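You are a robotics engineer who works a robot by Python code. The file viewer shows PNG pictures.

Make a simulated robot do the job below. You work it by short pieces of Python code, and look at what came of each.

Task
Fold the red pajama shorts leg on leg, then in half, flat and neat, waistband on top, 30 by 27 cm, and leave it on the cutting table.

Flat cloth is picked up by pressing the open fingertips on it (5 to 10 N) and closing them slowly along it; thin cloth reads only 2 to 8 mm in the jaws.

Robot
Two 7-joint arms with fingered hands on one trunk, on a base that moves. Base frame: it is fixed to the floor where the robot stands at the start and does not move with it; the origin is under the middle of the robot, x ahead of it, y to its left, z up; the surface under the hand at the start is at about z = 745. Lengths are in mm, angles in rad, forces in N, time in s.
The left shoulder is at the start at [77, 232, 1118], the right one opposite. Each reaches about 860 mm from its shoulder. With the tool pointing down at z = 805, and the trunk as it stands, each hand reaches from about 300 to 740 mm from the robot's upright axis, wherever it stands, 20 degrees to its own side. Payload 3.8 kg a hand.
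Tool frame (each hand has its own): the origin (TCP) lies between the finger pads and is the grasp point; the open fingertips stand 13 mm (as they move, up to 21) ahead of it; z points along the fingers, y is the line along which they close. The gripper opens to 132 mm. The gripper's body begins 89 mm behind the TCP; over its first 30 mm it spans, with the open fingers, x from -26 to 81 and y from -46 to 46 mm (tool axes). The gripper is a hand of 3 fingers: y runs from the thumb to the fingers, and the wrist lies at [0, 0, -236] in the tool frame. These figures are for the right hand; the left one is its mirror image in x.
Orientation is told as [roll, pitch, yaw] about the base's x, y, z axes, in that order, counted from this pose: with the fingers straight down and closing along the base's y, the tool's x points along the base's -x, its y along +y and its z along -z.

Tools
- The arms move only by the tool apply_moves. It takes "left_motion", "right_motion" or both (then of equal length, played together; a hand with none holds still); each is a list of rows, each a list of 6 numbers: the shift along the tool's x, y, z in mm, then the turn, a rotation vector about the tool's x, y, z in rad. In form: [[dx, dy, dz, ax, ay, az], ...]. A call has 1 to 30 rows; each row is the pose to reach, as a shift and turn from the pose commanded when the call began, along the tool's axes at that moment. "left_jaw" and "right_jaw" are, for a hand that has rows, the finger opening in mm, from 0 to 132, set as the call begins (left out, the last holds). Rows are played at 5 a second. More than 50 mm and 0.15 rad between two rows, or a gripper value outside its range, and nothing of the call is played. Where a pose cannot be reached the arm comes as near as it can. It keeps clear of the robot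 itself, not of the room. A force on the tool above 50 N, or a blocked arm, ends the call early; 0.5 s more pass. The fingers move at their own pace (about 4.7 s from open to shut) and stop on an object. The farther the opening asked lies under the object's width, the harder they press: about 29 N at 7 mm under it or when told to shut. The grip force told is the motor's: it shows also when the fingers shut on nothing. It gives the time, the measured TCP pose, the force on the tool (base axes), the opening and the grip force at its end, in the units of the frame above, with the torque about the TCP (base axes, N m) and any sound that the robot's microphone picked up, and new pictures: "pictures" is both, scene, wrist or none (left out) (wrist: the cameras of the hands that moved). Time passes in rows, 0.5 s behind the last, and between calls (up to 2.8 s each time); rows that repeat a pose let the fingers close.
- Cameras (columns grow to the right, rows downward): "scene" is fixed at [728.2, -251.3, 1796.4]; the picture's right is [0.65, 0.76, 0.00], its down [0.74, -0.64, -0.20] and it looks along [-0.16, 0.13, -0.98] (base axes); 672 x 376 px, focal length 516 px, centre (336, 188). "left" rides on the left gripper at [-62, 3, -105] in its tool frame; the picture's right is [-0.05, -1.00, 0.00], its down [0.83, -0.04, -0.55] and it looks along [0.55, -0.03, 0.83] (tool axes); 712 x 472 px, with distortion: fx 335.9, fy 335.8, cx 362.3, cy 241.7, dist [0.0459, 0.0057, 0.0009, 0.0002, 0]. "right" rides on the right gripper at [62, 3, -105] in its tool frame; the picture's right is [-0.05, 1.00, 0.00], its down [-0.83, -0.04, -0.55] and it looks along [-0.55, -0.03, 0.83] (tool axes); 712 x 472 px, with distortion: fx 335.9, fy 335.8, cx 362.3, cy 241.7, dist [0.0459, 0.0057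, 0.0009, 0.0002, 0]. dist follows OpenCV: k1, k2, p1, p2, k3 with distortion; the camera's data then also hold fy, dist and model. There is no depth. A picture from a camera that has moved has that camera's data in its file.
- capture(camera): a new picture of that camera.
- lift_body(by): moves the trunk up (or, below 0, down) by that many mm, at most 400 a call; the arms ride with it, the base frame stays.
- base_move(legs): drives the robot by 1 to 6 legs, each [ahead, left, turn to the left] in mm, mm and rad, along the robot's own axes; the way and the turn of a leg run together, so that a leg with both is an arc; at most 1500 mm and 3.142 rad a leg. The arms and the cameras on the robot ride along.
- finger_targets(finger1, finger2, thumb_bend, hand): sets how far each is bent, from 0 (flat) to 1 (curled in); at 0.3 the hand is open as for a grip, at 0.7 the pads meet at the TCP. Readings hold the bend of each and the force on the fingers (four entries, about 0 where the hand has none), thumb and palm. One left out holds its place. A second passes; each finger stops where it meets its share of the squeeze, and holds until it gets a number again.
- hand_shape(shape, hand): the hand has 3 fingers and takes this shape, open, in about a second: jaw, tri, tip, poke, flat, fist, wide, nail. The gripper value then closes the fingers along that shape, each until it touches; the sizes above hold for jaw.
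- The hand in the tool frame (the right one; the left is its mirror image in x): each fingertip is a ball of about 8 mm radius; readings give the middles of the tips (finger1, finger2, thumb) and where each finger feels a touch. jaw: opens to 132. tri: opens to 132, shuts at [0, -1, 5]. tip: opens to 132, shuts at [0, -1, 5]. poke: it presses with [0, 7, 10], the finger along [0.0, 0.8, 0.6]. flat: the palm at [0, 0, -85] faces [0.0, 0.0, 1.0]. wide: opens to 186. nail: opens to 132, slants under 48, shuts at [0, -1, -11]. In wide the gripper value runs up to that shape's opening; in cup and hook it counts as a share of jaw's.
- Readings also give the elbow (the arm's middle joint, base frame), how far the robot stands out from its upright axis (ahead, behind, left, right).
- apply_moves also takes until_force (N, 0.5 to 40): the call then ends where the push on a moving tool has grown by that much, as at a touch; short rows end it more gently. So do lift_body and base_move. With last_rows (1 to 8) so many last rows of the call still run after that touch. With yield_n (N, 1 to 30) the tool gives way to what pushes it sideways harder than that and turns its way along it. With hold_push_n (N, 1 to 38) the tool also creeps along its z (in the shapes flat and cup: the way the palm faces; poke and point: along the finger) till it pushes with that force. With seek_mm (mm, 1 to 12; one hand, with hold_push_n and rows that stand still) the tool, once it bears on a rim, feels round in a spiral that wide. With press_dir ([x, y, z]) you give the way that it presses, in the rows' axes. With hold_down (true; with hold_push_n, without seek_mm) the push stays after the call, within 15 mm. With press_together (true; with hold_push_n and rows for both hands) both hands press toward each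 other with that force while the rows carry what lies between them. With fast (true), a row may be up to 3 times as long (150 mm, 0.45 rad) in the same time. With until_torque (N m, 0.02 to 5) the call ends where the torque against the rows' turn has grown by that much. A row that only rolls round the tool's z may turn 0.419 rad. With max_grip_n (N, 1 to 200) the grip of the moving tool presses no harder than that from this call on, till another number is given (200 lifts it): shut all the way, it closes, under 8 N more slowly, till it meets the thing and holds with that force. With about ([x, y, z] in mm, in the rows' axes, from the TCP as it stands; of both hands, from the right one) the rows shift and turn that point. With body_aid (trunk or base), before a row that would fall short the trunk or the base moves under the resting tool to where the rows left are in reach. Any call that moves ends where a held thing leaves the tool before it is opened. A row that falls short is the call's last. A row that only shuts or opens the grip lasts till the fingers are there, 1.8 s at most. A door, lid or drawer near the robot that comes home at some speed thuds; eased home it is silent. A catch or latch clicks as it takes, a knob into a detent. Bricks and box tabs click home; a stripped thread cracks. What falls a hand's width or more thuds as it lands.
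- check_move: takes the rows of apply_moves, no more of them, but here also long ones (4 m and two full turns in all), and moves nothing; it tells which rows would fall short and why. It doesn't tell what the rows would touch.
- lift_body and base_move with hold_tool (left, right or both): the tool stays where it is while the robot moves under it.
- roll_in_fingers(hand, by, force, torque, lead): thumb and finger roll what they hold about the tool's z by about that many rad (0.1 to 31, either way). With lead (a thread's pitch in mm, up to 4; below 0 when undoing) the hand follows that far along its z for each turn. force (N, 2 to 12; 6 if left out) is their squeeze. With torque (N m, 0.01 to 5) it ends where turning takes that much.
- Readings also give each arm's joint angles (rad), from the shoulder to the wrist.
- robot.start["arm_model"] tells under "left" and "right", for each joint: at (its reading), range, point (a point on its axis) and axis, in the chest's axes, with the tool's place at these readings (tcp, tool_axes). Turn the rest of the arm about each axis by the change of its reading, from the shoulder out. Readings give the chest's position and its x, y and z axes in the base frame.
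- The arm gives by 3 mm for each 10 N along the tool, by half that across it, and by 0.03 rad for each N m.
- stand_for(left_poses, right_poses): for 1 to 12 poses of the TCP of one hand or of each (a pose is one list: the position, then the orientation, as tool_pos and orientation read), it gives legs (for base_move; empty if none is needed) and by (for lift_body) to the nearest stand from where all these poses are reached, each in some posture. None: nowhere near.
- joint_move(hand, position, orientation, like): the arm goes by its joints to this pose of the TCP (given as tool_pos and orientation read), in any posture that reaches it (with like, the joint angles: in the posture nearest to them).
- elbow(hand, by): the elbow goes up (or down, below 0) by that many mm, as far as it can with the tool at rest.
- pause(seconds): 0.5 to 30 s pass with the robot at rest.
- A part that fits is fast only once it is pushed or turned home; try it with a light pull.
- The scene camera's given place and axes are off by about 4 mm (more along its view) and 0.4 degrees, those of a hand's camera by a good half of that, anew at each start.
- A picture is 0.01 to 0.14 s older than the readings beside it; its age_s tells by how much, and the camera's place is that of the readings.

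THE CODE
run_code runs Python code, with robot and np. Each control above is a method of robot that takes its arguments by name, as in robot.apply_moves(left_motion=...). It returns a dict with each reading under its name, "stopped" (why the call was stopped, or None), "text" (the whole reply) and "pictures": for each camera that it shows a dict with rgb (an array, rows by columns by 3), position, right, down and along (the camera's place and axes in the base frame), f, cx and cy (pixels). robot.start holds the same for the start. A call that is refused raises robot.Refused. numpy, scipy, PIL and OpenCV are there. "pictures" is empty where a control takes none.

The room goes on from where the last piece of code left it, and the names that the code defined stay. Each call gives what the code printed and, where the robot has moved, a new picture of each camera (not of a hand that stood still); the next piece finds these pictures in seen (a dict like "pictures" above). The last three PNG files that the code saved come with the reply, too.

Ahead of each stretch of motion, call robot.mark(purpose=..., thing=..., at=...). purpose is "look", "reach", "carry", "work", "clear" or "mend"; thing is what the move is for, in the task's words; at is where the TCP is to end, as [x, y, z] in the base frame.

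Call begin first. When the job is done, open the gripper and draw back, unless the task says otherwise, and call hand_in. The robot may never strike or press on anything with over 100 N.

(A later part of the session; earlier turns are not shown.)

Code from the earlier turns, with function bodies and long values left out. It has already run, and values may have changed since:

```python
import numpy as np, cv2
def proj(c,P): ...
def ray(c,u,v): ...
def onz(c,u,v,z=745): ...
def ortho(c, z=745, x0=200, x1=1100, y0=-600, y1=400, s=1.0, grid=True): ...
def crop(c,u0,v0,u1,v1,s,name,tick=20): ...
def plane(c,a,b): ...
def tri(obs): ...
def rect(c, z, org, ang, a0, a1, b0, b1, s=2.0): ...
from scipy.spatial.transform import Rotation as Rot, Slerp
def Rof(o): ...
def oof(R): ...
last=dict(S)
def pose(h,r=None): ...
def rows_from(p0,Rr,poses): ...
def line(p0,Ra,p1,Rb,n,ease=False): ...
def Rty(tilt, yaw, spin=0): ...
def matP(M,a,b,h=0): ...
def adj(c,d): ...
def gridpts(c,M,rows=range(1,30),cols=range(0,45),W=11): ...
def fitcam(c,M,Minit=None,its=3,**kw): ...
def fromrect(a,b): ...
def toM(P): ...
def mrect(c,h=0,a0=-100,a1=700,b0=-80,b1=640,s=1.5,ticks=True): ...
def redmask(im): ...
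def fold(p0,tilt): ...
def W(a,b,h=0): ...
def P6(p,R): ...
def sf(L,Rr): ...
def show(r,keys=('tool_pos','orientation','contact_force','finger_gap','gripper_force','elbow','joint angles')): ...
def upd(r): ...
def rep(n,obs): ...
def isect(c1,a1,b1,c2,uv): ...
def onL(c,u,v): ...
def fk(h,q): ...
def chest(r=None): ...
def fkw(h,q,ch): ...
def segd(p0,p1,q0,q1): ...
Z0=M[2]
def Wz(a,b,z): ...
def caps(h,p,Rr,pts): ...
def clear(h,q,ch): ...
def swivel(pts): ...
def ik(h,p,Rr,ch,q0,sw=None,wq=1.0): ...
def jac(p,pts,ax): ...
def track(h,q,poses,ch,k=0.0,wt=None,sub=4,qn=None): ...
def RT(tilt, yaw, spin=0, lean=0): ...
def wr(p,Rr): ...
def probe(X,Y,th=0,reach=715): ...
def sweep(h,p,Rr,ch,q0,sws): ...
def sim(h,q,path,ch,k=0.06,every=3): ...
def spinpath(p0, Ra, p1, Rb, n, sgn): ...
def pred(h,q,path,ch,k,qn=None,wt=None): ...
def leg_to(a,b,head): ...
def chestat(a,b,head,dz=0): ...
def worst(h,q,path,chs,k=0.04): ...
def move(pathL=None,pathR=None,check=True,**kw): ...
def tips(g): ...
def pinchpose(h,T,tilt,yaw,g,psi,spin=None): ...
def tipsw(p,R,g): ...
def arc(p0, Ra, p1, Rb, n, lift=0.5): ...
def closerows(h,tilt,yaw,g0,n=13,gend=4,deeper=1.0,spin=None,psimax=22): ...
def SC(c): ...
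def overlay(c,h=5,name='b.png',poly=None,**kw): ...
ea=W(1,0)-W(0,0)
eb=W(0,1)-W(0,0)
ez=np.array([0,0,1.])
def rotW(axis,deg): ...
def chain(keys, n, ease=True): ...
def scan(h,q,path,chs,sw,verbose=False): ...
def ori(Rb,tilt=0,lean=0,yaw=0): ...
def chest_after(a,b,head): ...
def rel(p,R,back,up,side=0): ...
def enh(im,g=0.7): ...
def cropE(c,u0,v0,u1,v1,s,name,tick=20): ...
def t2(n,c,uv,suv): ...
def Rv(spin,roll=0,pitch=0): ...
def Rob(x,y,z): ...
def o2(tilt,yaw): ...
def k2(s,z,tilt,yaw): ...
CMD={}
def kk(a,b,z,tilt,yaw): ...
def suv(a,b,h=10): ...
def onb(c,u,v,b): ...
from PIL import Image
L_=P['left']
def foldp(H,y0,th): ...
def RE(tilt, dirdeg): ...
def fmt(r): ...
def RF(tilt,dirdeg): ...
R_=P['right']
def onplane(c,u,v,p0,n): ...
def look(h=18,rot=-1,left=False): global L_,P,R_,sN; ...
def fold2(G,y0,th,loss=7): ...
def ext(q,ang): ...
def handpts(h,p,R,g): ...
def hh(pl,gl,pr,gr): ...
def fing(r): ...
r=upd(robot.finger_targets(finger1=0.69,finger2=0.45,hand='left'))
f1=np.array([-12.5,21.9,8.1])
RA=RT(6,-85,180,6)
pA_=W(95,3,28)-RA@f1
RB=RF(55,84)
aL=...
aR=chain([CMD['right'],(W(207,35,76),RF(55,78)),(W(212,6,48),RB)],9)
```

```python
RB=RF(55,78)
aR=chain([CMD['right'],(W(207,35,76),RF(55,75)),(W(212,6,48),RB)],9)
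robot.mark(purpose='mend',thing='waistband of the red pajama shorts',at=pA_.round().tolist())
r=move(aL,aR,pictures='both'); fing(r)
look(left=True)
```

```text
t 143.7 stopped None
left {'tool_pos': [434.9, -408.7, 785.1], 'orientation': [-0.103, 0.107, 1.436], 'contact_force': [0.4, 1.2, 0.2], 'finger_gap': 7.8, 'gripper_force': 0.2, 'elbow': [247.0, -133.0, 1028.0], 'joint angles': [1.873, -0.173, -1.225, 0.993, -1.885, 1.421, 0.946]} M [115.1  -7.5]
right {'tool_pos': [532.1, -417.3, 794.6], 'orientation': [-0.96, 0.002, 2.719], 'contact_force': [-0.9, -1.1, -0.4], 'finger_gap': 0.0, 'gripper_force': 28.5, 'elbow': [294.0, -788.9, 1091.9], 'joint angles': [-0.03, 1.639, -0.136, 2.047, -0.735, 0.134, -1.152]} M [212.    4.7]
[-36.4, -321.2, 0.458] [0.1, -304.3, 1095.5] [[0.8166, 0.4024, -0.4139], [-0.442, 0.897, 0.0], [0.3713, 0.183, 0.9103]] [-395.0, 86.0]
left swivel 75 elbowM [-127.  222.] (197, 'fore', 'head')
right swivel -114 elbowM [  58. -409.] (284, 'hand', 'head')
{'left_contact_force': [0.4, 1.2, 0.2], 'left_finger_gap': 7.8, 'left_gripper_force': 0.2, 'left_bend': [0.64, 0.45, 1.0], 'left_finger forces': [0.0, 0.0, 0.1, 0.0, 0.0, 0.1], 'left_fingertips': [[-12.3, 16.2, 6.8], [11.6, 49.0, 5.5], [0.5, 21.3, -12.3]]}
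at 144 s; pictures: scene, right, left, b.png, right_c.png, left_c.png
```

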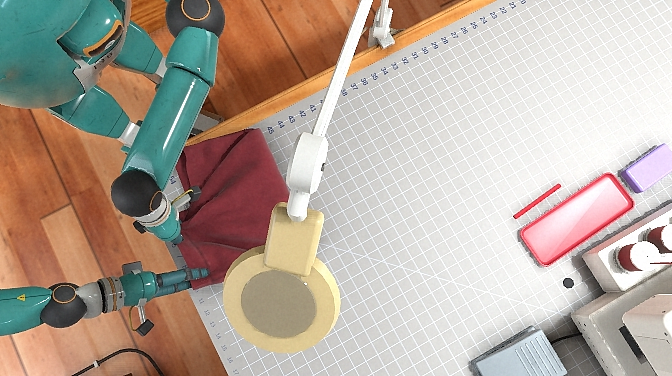

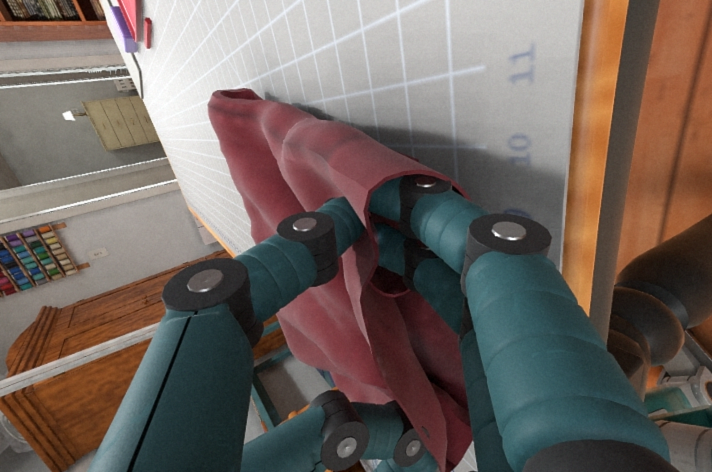

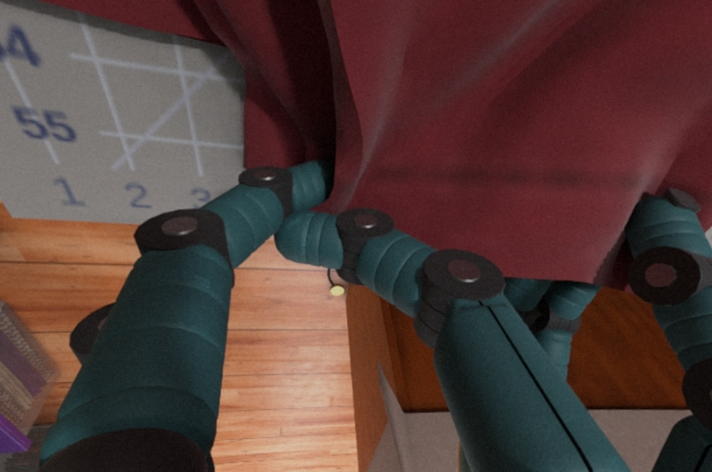

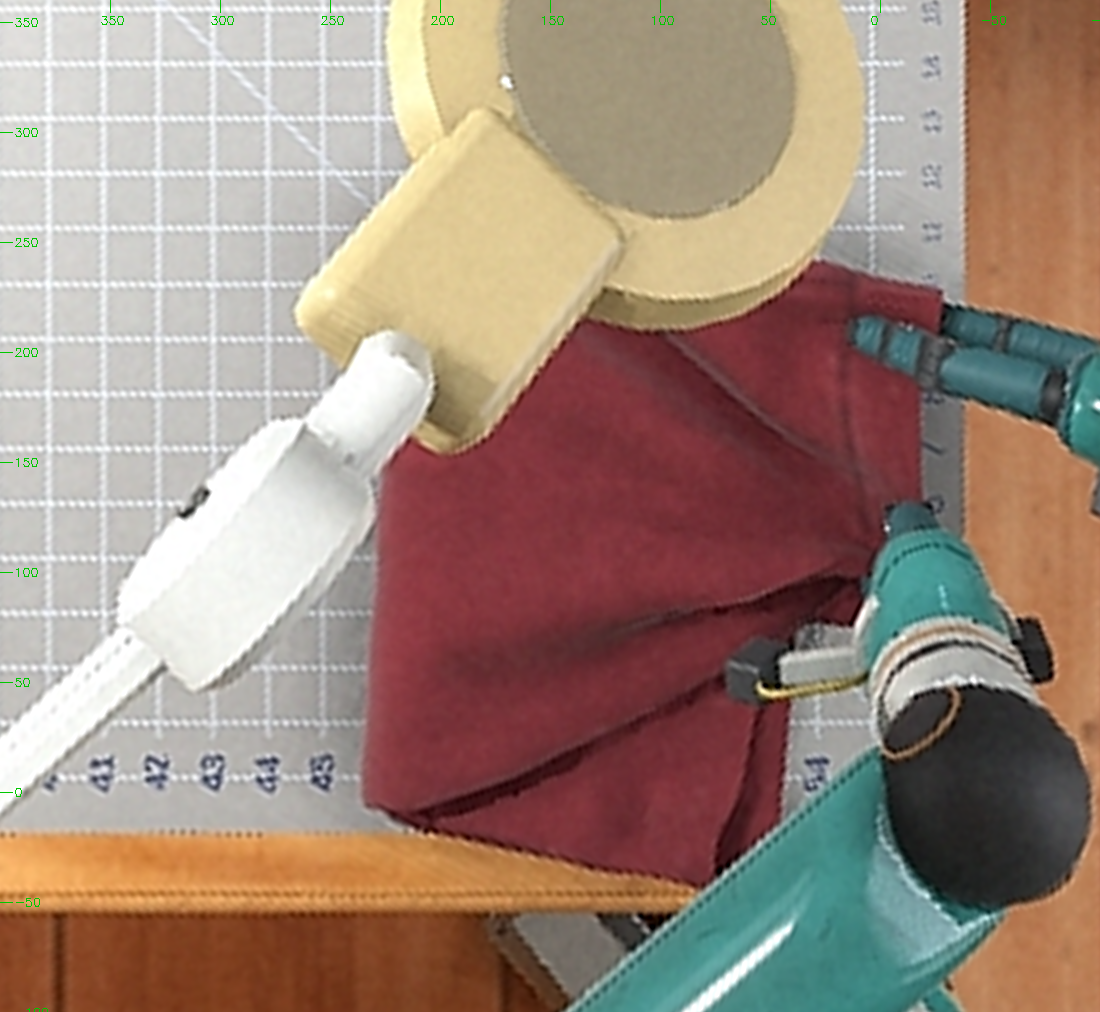

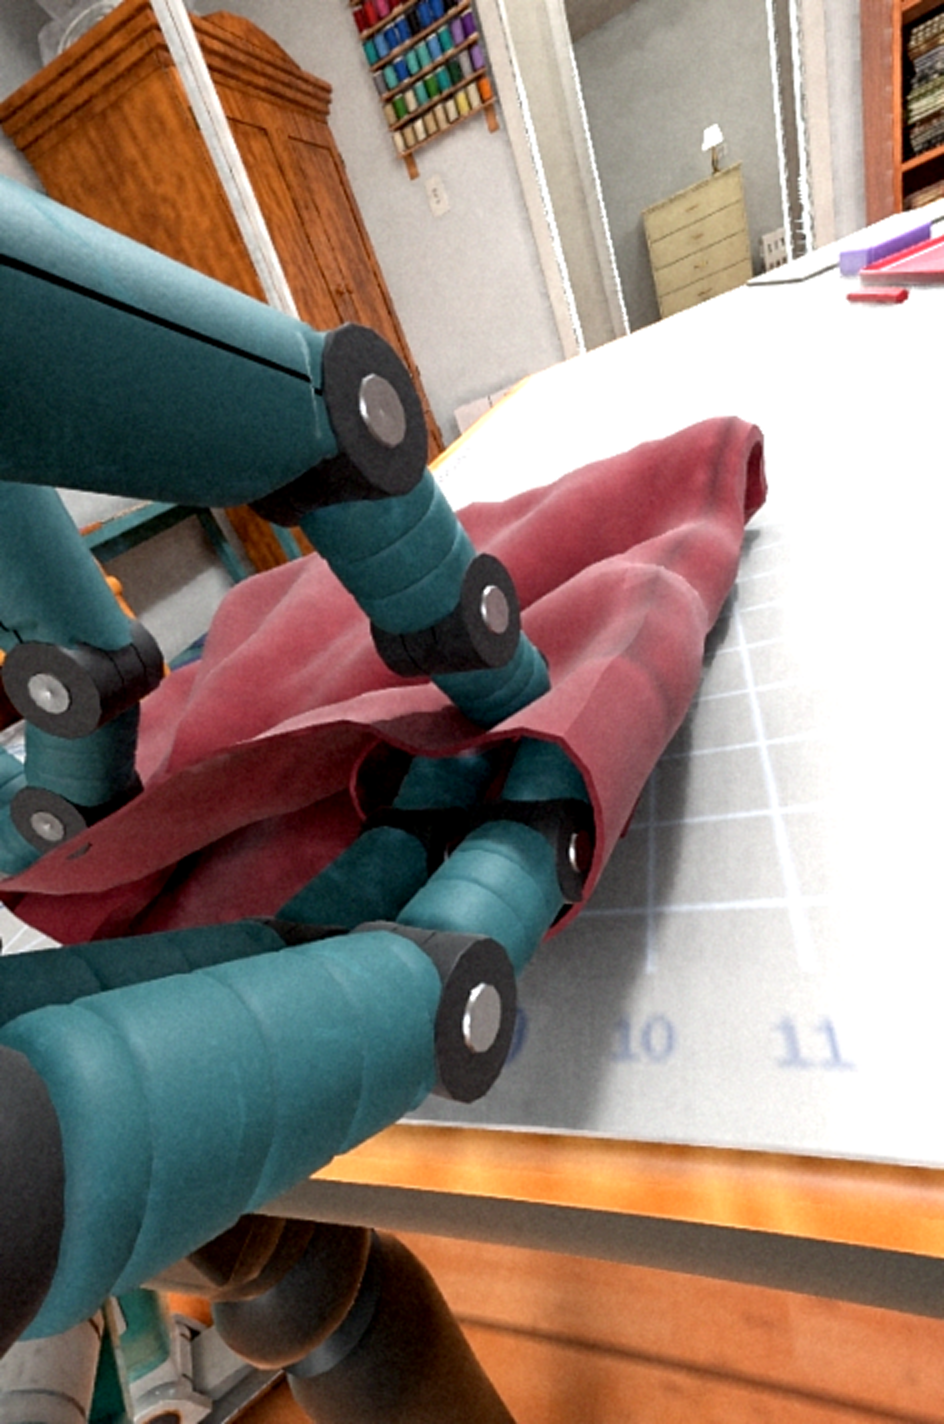

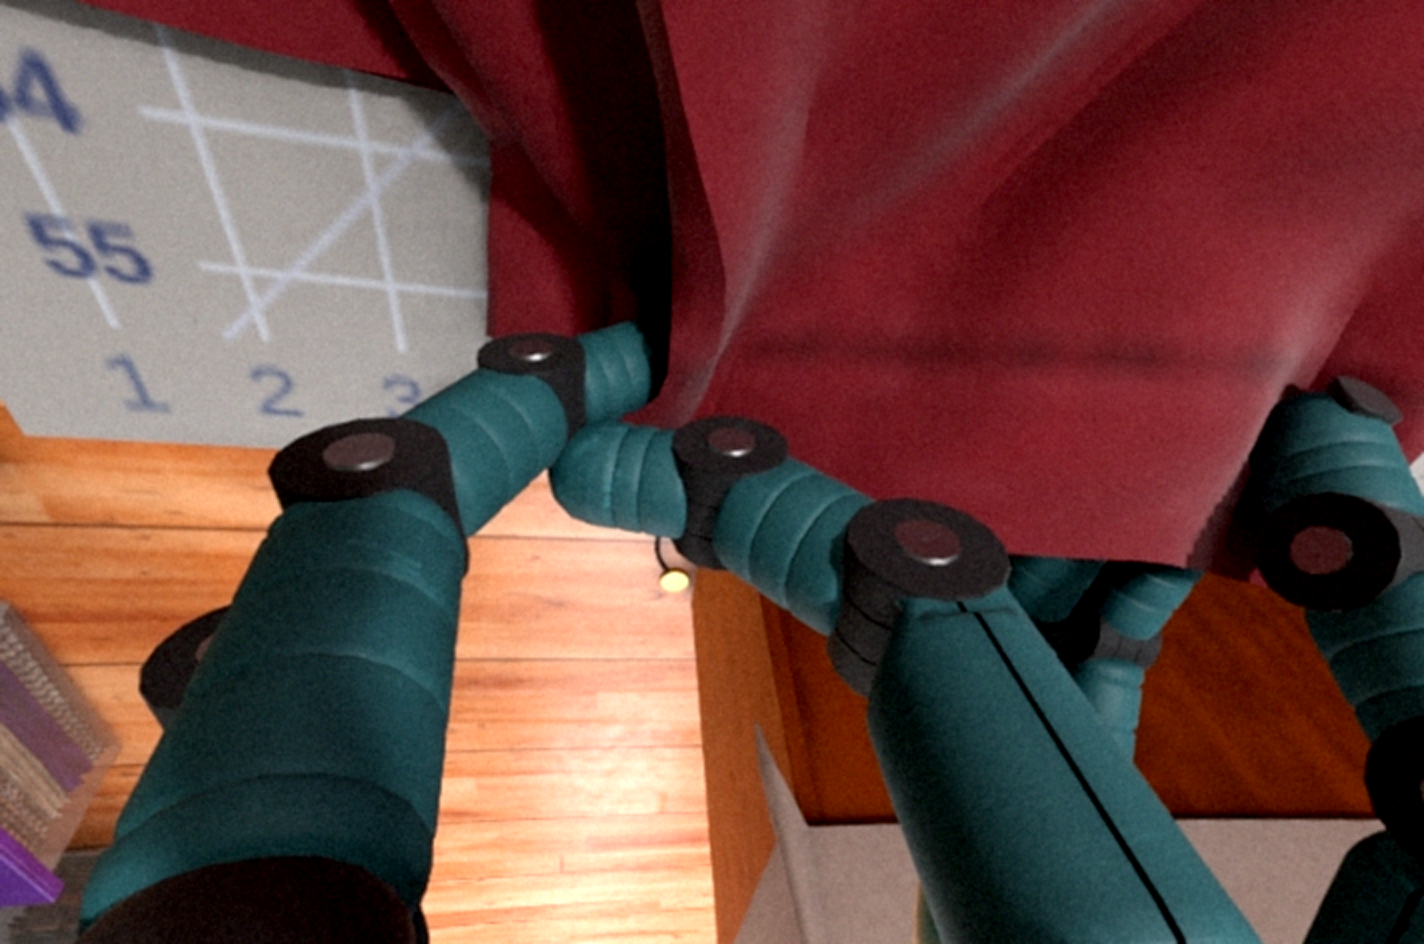

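```python
p0,Ra=CMD['left']; RH=RT(4,-87,180,3)
oL=[(p0,Ra)]*4+chain([CMD['left'],(W(106,-4,54),RH),(W(94,0,56),RH)],6)
robot.mark(purpose='mend',thing='waistband of the red pajama shorts',at=W(94,0,20).round().tolist())
r=move(oL,None,left_jaw=44,pictures='both'); fing(r)
look(left=True)
```

```text
t 146.7 stopped None
left {'tool_pos': [414.8, -397.8, 801.3], 'orientation': [-0.05, 0.073, 1.411], 'contact_force': [0.0, 0.1, 0.0], 'finger_gap': 42.7, 'gripper_force': 0.0, 'elbow': [251.1, -123.0, 1036.0], 'joint angles': [1.892, -0.136, -1.215, 1.079, -1.841, 1.511, 0.963]} M [93.2 -1.1]
right {'tool_pos': [532.0, -417.2, 794.6], 'orientation': [-0.96, 0.0, 2.719], 'contact_force': [-0.6, -0.9, -0.4], 'finger_gap': 0.0, 'gripper_force': 28.5, 'elbow': [294.0, -788.9, 1091.9], 'joint angles': [-0.028, 1.639, -0.138, 2.049, -0.735, 0.133, -1.15]} M [211.8   4.8]
[-36.4, -321.2, 0.458] [0.1, -304.3, 1095.5] [[0.8166, 0.4024, -0.4139], [-0.442, 0.897, 0.0], [0.3713, 0.183, 0.9103]] [-395.0, 86.0]
left swivel 76 elbowM [-125.  233.] (196, 'fore', 'head')
{'left_contact_force': [0.0, 0.1, 0.0], 'left_finger_gap': 42.7, 'left_gripper_force': 0.0, 'left_bend': [0.57, 0.57, 0.57], 'left_finger forces': [0.0, 0.0, 0.0, 0.0, 0.1, 0.1], 'left_fingertips': [[-11.9, 29.4, 4.9], [11.5, 30.0, 5.2], [-0.1, -31.2, 4.3]]}
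at 147 s; pictures: scene, left, b.png, right_c.png, left_c.png
```

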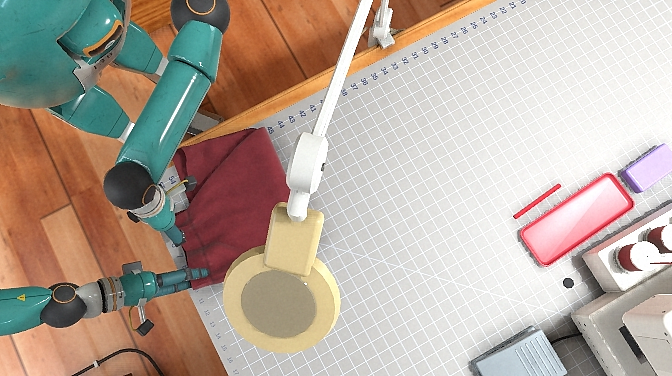

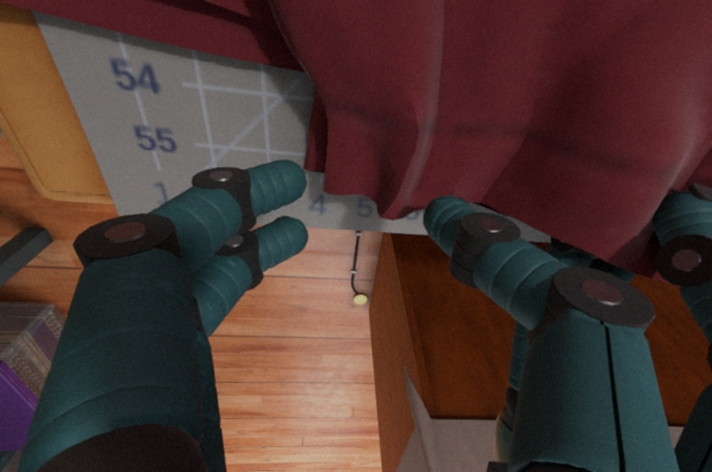

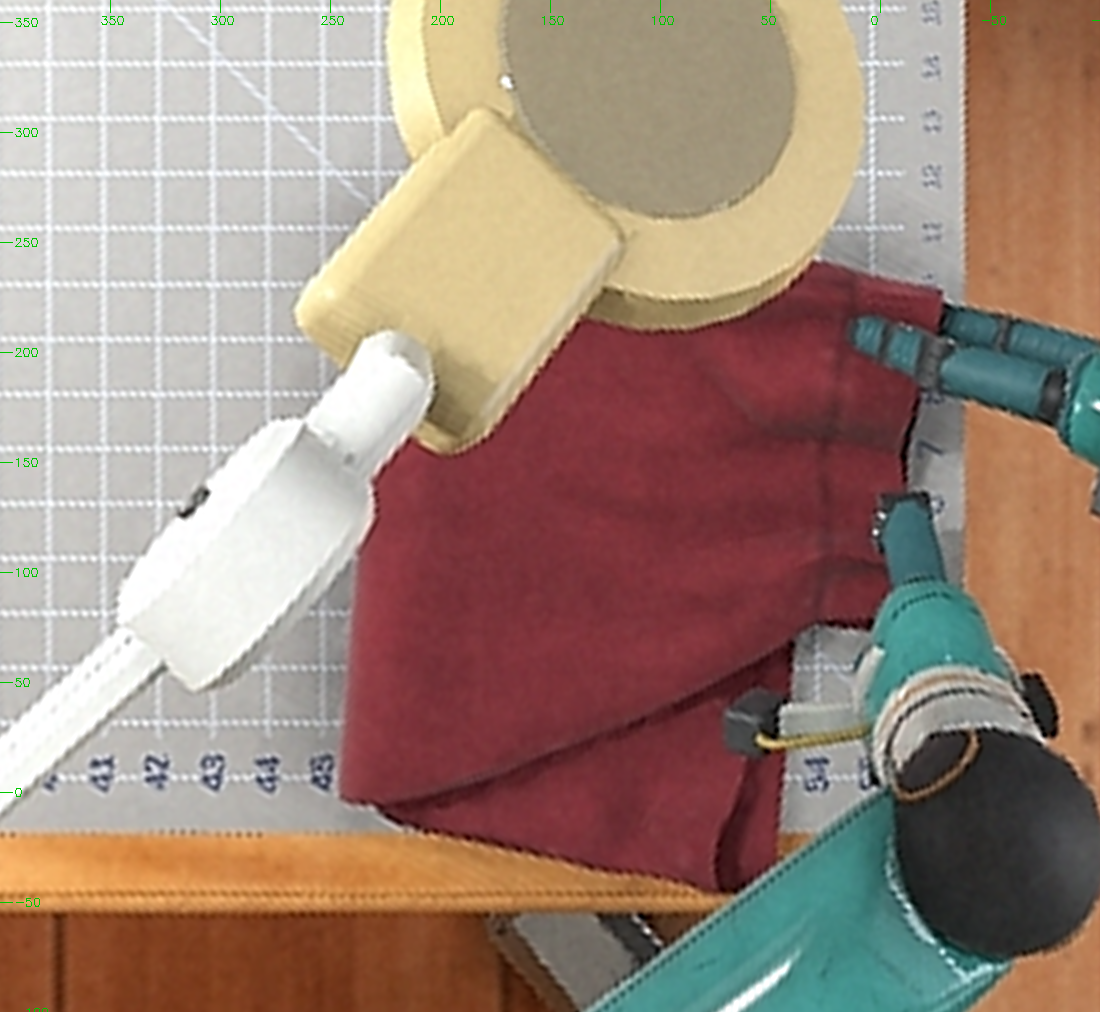

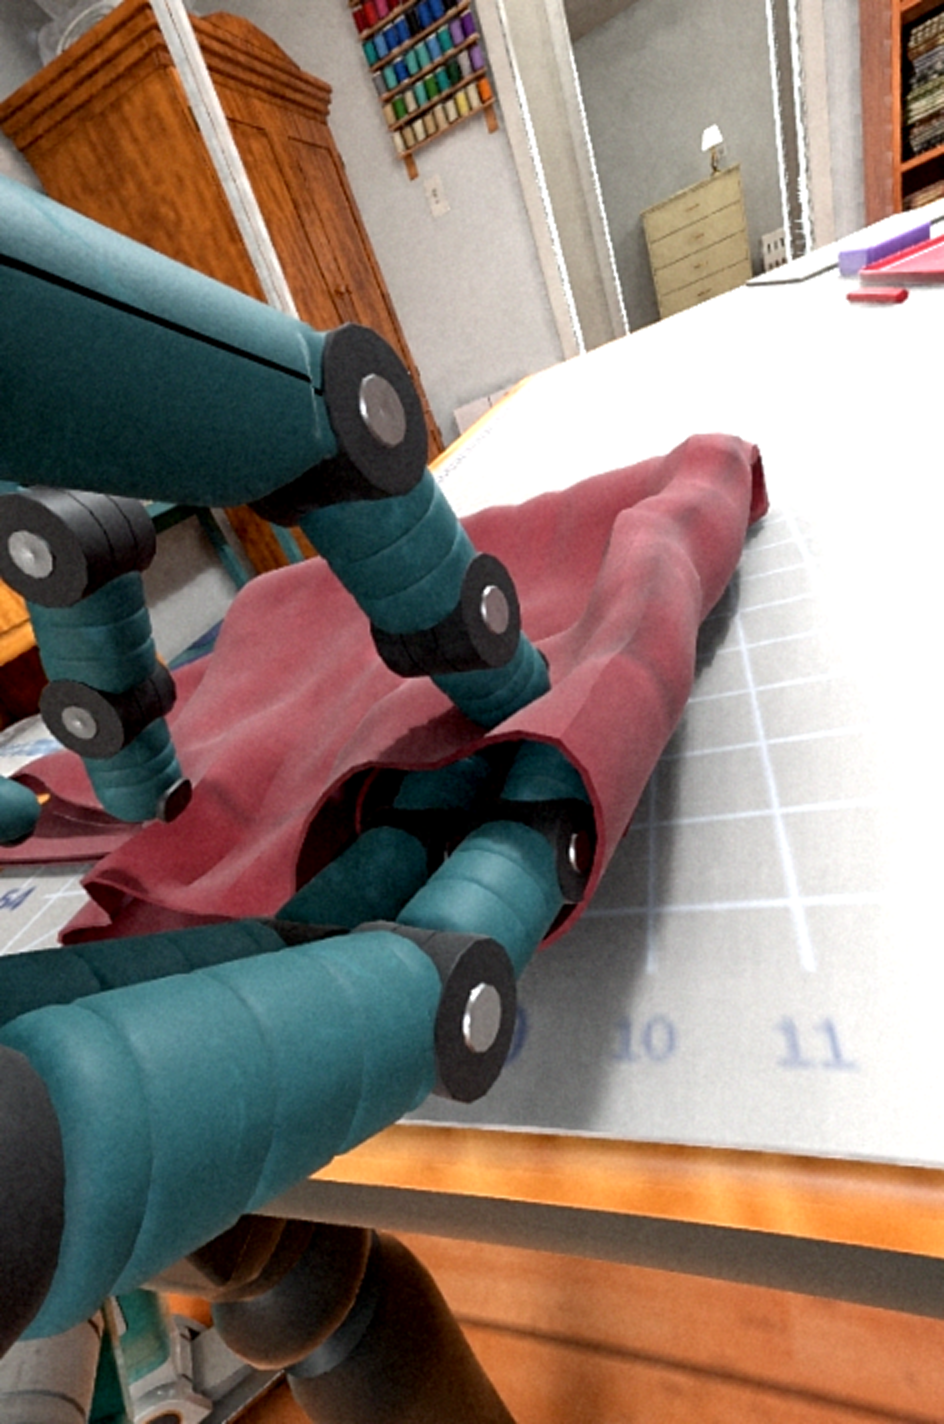

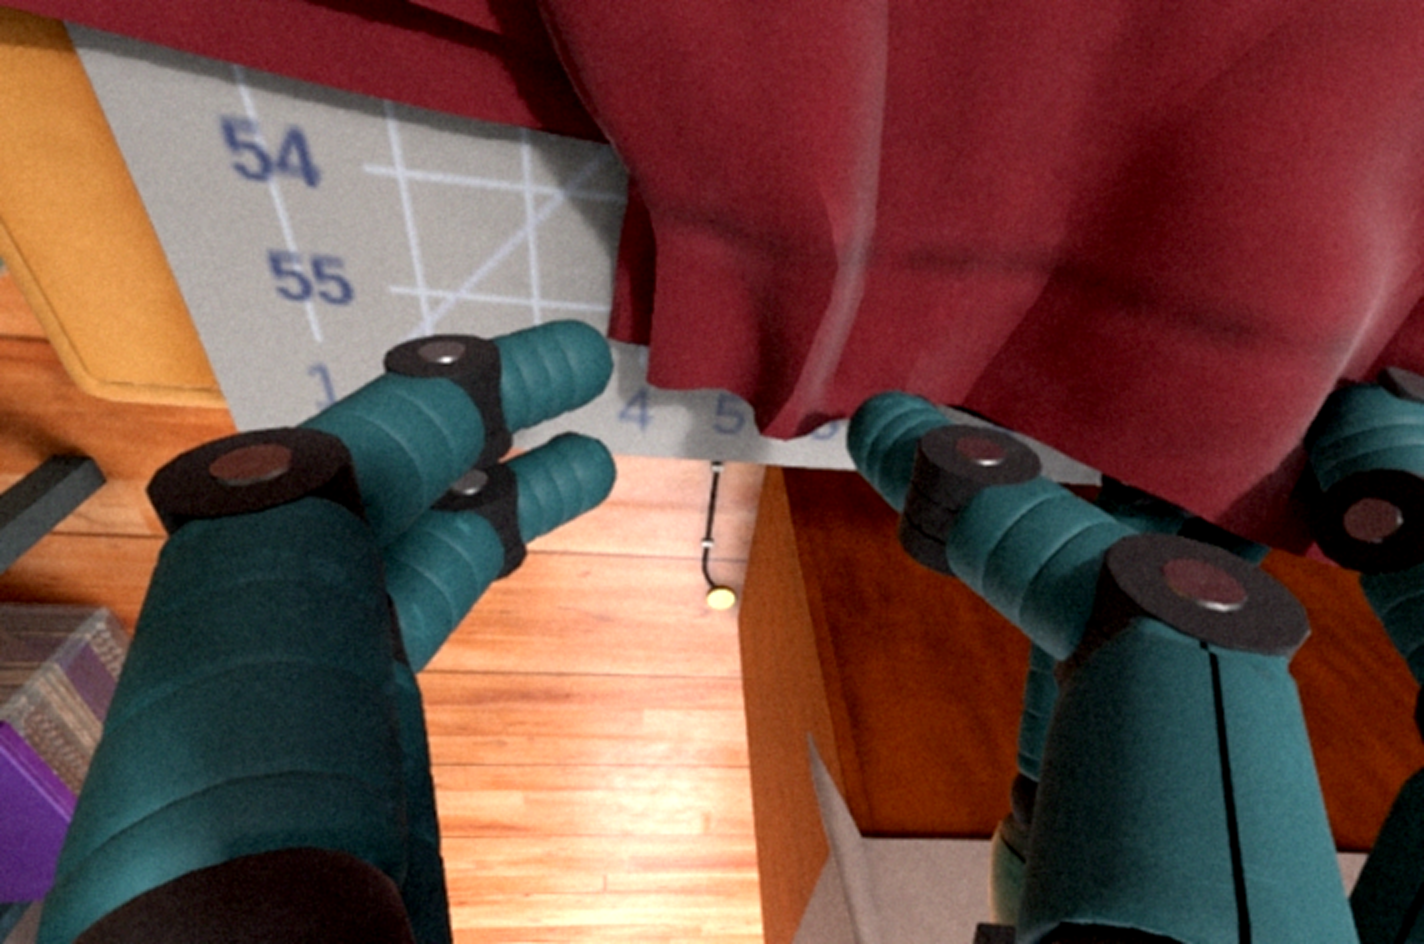

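```python
for nm,(x,y) in dict(L4corner=(612,340),L1corner=(650,385),ridge_tip=(785,437),edge2=(850,420),edge3=(960,408),hem=(600,141),hem0=(240,63),g51_25=(528,190),g51_0=(536,302),g25_0=(425,293)).items():
    print(nm,[(toM(onz(L_,x/2,y/2,Z0+h)).round().tolist(),h) for h in(0,4,10,18,26,34)])
def tLR(n,l,rr):
    p,e=tri([(L_,l[0]/2,l[1]/2),(R_,rr[1]/2,(944-rr[0])/2)]); print(n,toM(p).round(1),round(p[2]-Z0,1),e)
tLR('L4corner',(612,340),(60,940)); tLR('L1corner',(650,385),(82,885))
im=cv2.resize(enh(R_['rgb'][250:472,370:500],0.8),None,fx=7,fy=7,interpolation=cv2.INTER_CUBIC); Image.fromarray(np.ascontiguousarray(np.rot90(im,-1))).save('z.png')
```

```text
L4corner [([70.0, -8.0], 0), ([70.0, -7.0], 4), ([70.0, -4.0], 10), ([71.0, 0.0], 18), ([72.0, 4.0], 26), ([72.0, 8.0], 34)]
L1corner [([79.0, -20.0], 0), ([79.0, -18.0], 4), ([80.0, -15.0], 10), ([80.0, -10.0], 18), ([80.0, -5.0], 26), ([80.0, -1.0], 34)]
ridge_tip [([117.0, -34.0], 0), ([116.0, -31.0], 4), ([115.0, -27.0], 10), ([113.0, -22.0], 18), ([111.0, -17.0], 26), ([109.0, -11.0], 34)]
edge2 [([134.0, -27.0], 0), ([133.0, -24.0], 4), ([131.0, -21.0], 10), ([128.0, -16.0], 18), ([125.0, -11.0], 26), ([123.0, -6.0], 34)]
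edge3 [([163.0, -21.0], 0), ([161.0, -19.0], 4), ([158.0, -15.0], 10), ([154.0, -10.0], 18), ([150.0, -6.0], 26), ([145.0, -1.0], 34)]
hem [([67.0, 35.0], 0), ([68.0, 36.0], 4), ([68.0, 38.0], 10), ([69.0, 39.0], 18), ([70.0, 41.0], 26), ([70.0, 43.0], 34)]
hem0 [([2.0, 41.0], 0), ([4.0, 41.0], 4), ([7.0, 42.0], 10), ([11.0, 44.0], 18), ([16.0, 45.0], 26), ([20.0, 47.0], 34)]
g51_25 [([52.0, 25.0], 0), ([53.0, 26.0], 4), ([54.0, 27.0], 10), ([55.0, 30.0], 18), ([57.0, 32.0], 26), ([59.0, 34.0], 34)]
g51_0 [([52.0, -0.0], 0), ([53.0, 1.0], 4), ([54.0, 4.0], 10), ([55.0, 8.0], 18), ([57.0, 11.0], 26), ([59.0, 15.0], 34)]
g25_0 [([27.0, -1.0], 0), ([29.0, 1.0], 4), ([31.0, 4.0], 10), ([34.0, 7.0], 18), ([36.0, 11.0], 26), ([39.0, 15.0], 34)]
L4corner [70.7 -3. ] 10.2 [0.4 0.4]
L1corner [82.8 -0.8] 25.9 [5.1 5.1]
at 147 s; pictures: z.png
```

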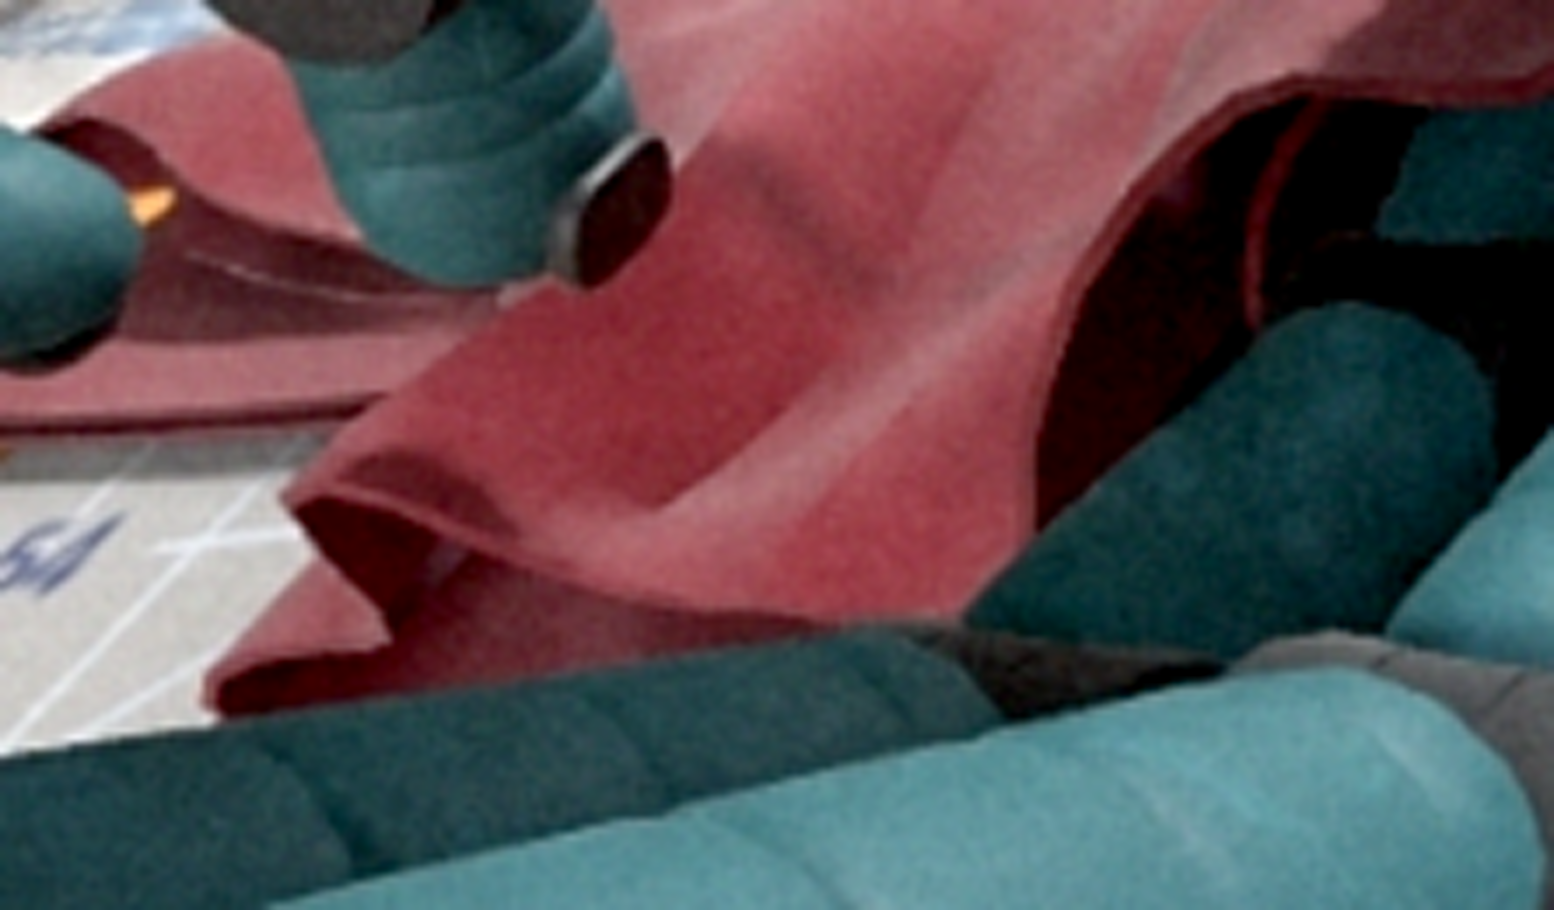

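```python
RLp=RT(0,-94,180,4); print(tipsw(W(88,12.5,18),RLp,44))
dL=chain([CMD['left'],(W(88,12.5,40),RLp),(W(88,12.5,10),RLp)],9,ease=False)
print([hh(a,44,CMD['right'],0)[0] for a in dL])
robot.mark(purpose='mend',thing='waistband of the red pajama shorts',at=W(102,11.5,17).round().tolist())
r=move(dL,None,until_force=7,pictures='wrist'); fing(r); print('h',r['left_tool_pos'][2]-Z0)
Lpre=r['pictures']['left']; Image.fromarray(cv2.resize(enh(Lpre['rgb'],0.9),None,fx=2,fy=2,interpolation=cv2.INTER_CUBIC)).save('pre.png')
```

```text
[([118.7, 10.4], np.float64(762.2)), ([57.7, 2.6], np.float64(757.3)), ([59.3, 26.5], np.float64(757.3))]
[35, 38, 40, 41, 41, 40, 39, 36, 33]
t 149.3 stopped stopped in row 9 (left hand): the force on the tool changed by as much as was asked; the commanded pose now lies on the row's line, as far along as the tool got
left {'tool_pos': [411.3, -383.9, 765.6], 'orientation': [-0.074, 0.0, 1.295], 'contact_force': [0.2, 0.7, 1.8], 'finger_gap': 43.7, 'gripper_force': 0.2, 'elbow': [248.0, -120.1, 1022.9], 'joint angles': [1.854, -0.133, -1.306, 1.101, -1.89, 1.477, 0.881]} M [86.8 11.8]
right {'tool_pos': [531.9, -417.2, 794.7], 'orientation': [-0.96, 0.002, 2.719], 'contact_force': [-0.6, -1.1, -0.3], 'finger_gap': 0.0, 'gripper_force': 29.2, 'elbow': [294.0, -788.9, 1091.9], 'joint angles': [-0.028, 1.639, -0.138, 2.049, -0.735, 0.133, -1.15]} M [211.7   4.8]
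[-36.4, -321.2, 0.458] [-0.1, -304.3, 1095.5] [[0.8166, 0.4023, -0.4138], [-0.442, 0.897, -0.0002], [0.3711, 0.183, 0.9104]] [-395.0, 86.0]
left swivel 79 elbowM [-129.  235.] (222, 'fore', 'head')
{'left_contact_force': [0.2, 0.7, 1.8], 'left_finger_gap': 43.7, 'left_gripper_force': 0.2, 'left_bend': [0.57, 0.57, 0.57], 'left_finger forces': [0.0, 0.1, 0.0, 0.0, 0.0, 0.0], 'left_fingertips': [[-12.2, 30.3, 5.1], [11.5, 30.0, 5.2], [-0.1, -31.2, 4.3]]}
h 19.2186101942101
at 149 s; pictures: scene, left, pre.png
```

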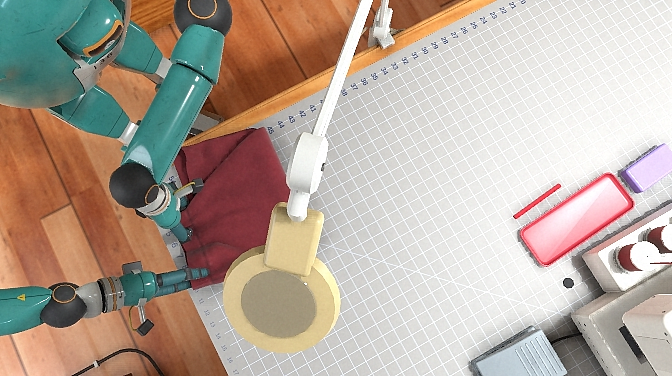

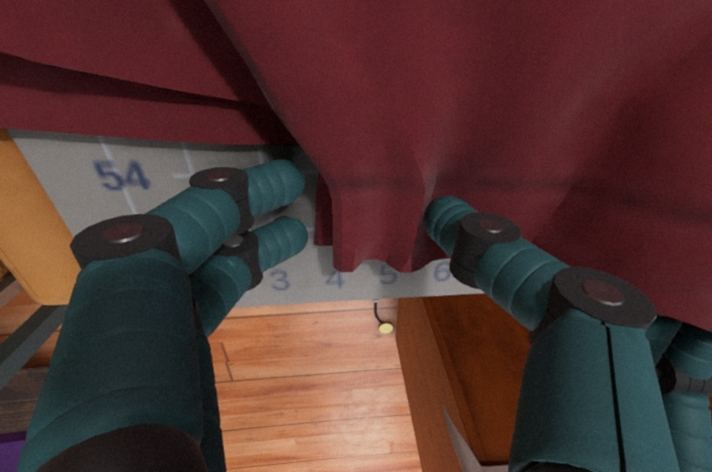

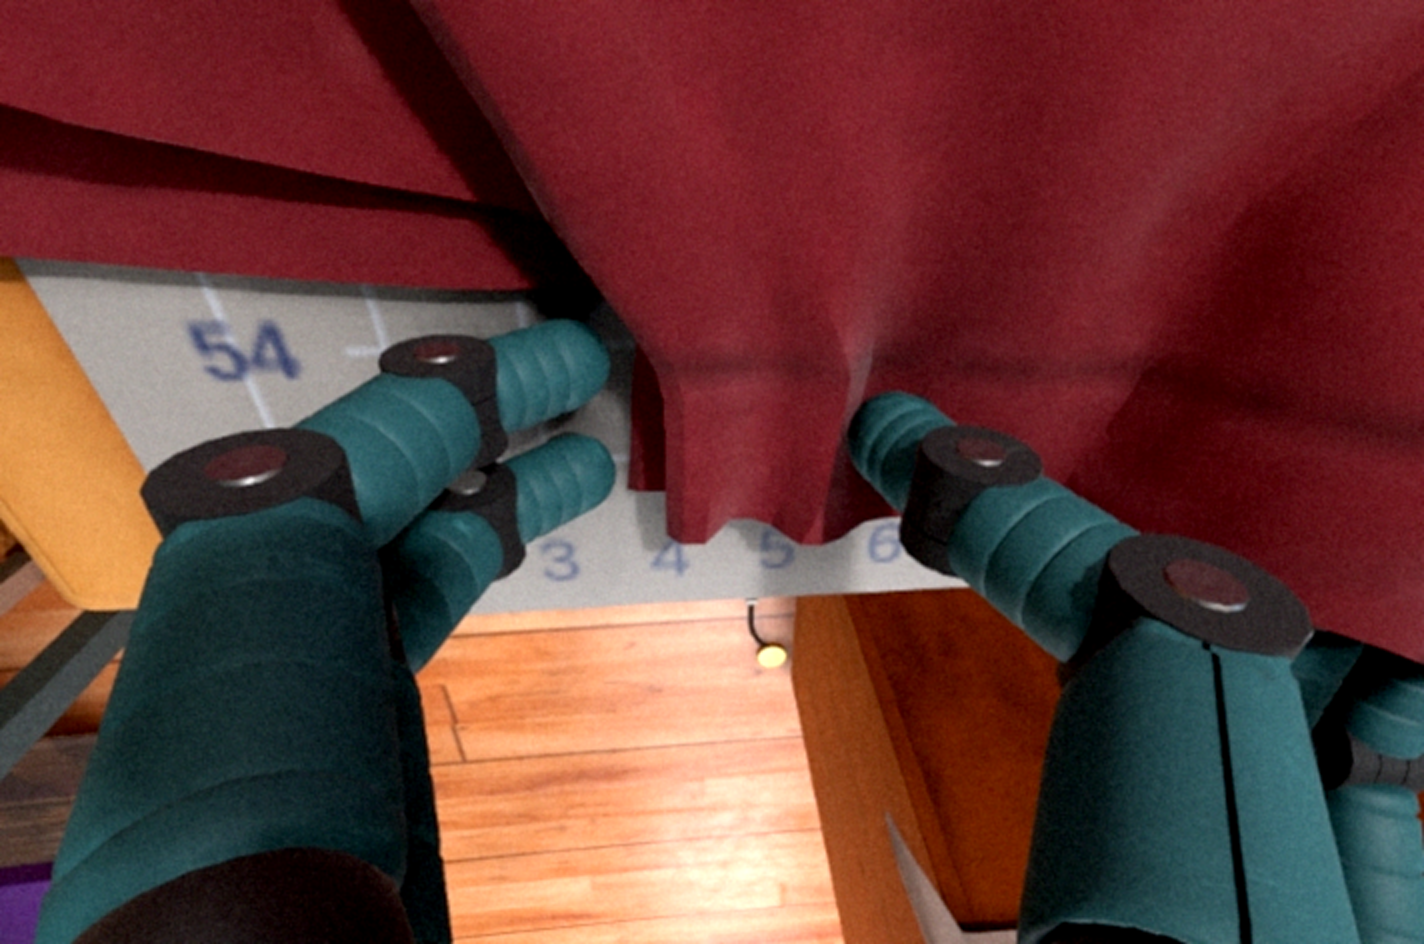

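```python
p0,Ra=pose('left'); d=(0.997*ea-0.07*eb)
pth=[(p0+d*13.5*min(i/8,1)-ez*1.8,Ra) for i in range(1,11)]
r=upd(robot.apply_moves(left_motion=rows_from(p0,Ra,pth),left_jaw=0,hold_push_n=7,pictures='both')); show(r); CMD.pop('left',None); fing(r); print('h',r['left_tool_pos'][2]-Z0)
look(left=True)
```

```text
t 151.9 stopped None
left {'tool_pos': [425.2, -388.1, 764.6], 'orientation': [-0.077, 0.0, 1.295], 'contact_force': [0.3, 0.1, 5.3], 'finger_gap': 9.6, 'gripper_force': 28.8, 'elbow': [247.0, -132.1, 1024.8], 'joint angles': [1.869, -0.169, -1.299, 1.002, -1.883, 1.459, 0.824]} M [101.3  10.6]
right {'tool_pos': [532.1, -417.3, 794.7], 'orientation': [-0.96, 0.002, 2.719], 'contact_force': [-0.5, -1.2, -0.3], 'finger_gap': 0.0, 'gripper_force': 28.8, 'elbow': [294.0, -788.9, 1091.9], 'joint angles': [-0.028, 1.639, -0.138, 2.049, -0.735, 0.133, -1.15]} M [212.    4.7]
[-36.3, -321.3, 0.458] [-0.0, -304.4, 1095.5] [[0.8166, 0.4023, -0.4138], [-0.442, 0.897, 0.0], [0.3712, 0.1829, 0.9104]] [-395.0, 86.0]
{'left_contact_force': [0.3, 0.1, 5.3], 'left_mean force': [-1.53, 0.91, 6.42], 'left_finger_gap': 9.6, 'left_gripper_force': 28.8, 'left_bend': [0.72, 0.73, 0.61], 'left_finger forces': [0.0, 0.0, 0.0, 0.0, 0.0, 0.1], 'left_fingertips': [[-11.1, 2.7, 3.2], [11.6, 1.0, 4.5], [-0.4, -19.8, 3.0]]}
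h 18.2186101942101
at 152 s; pictures: scene, left, b.png, right_c.png, left_c.png
```

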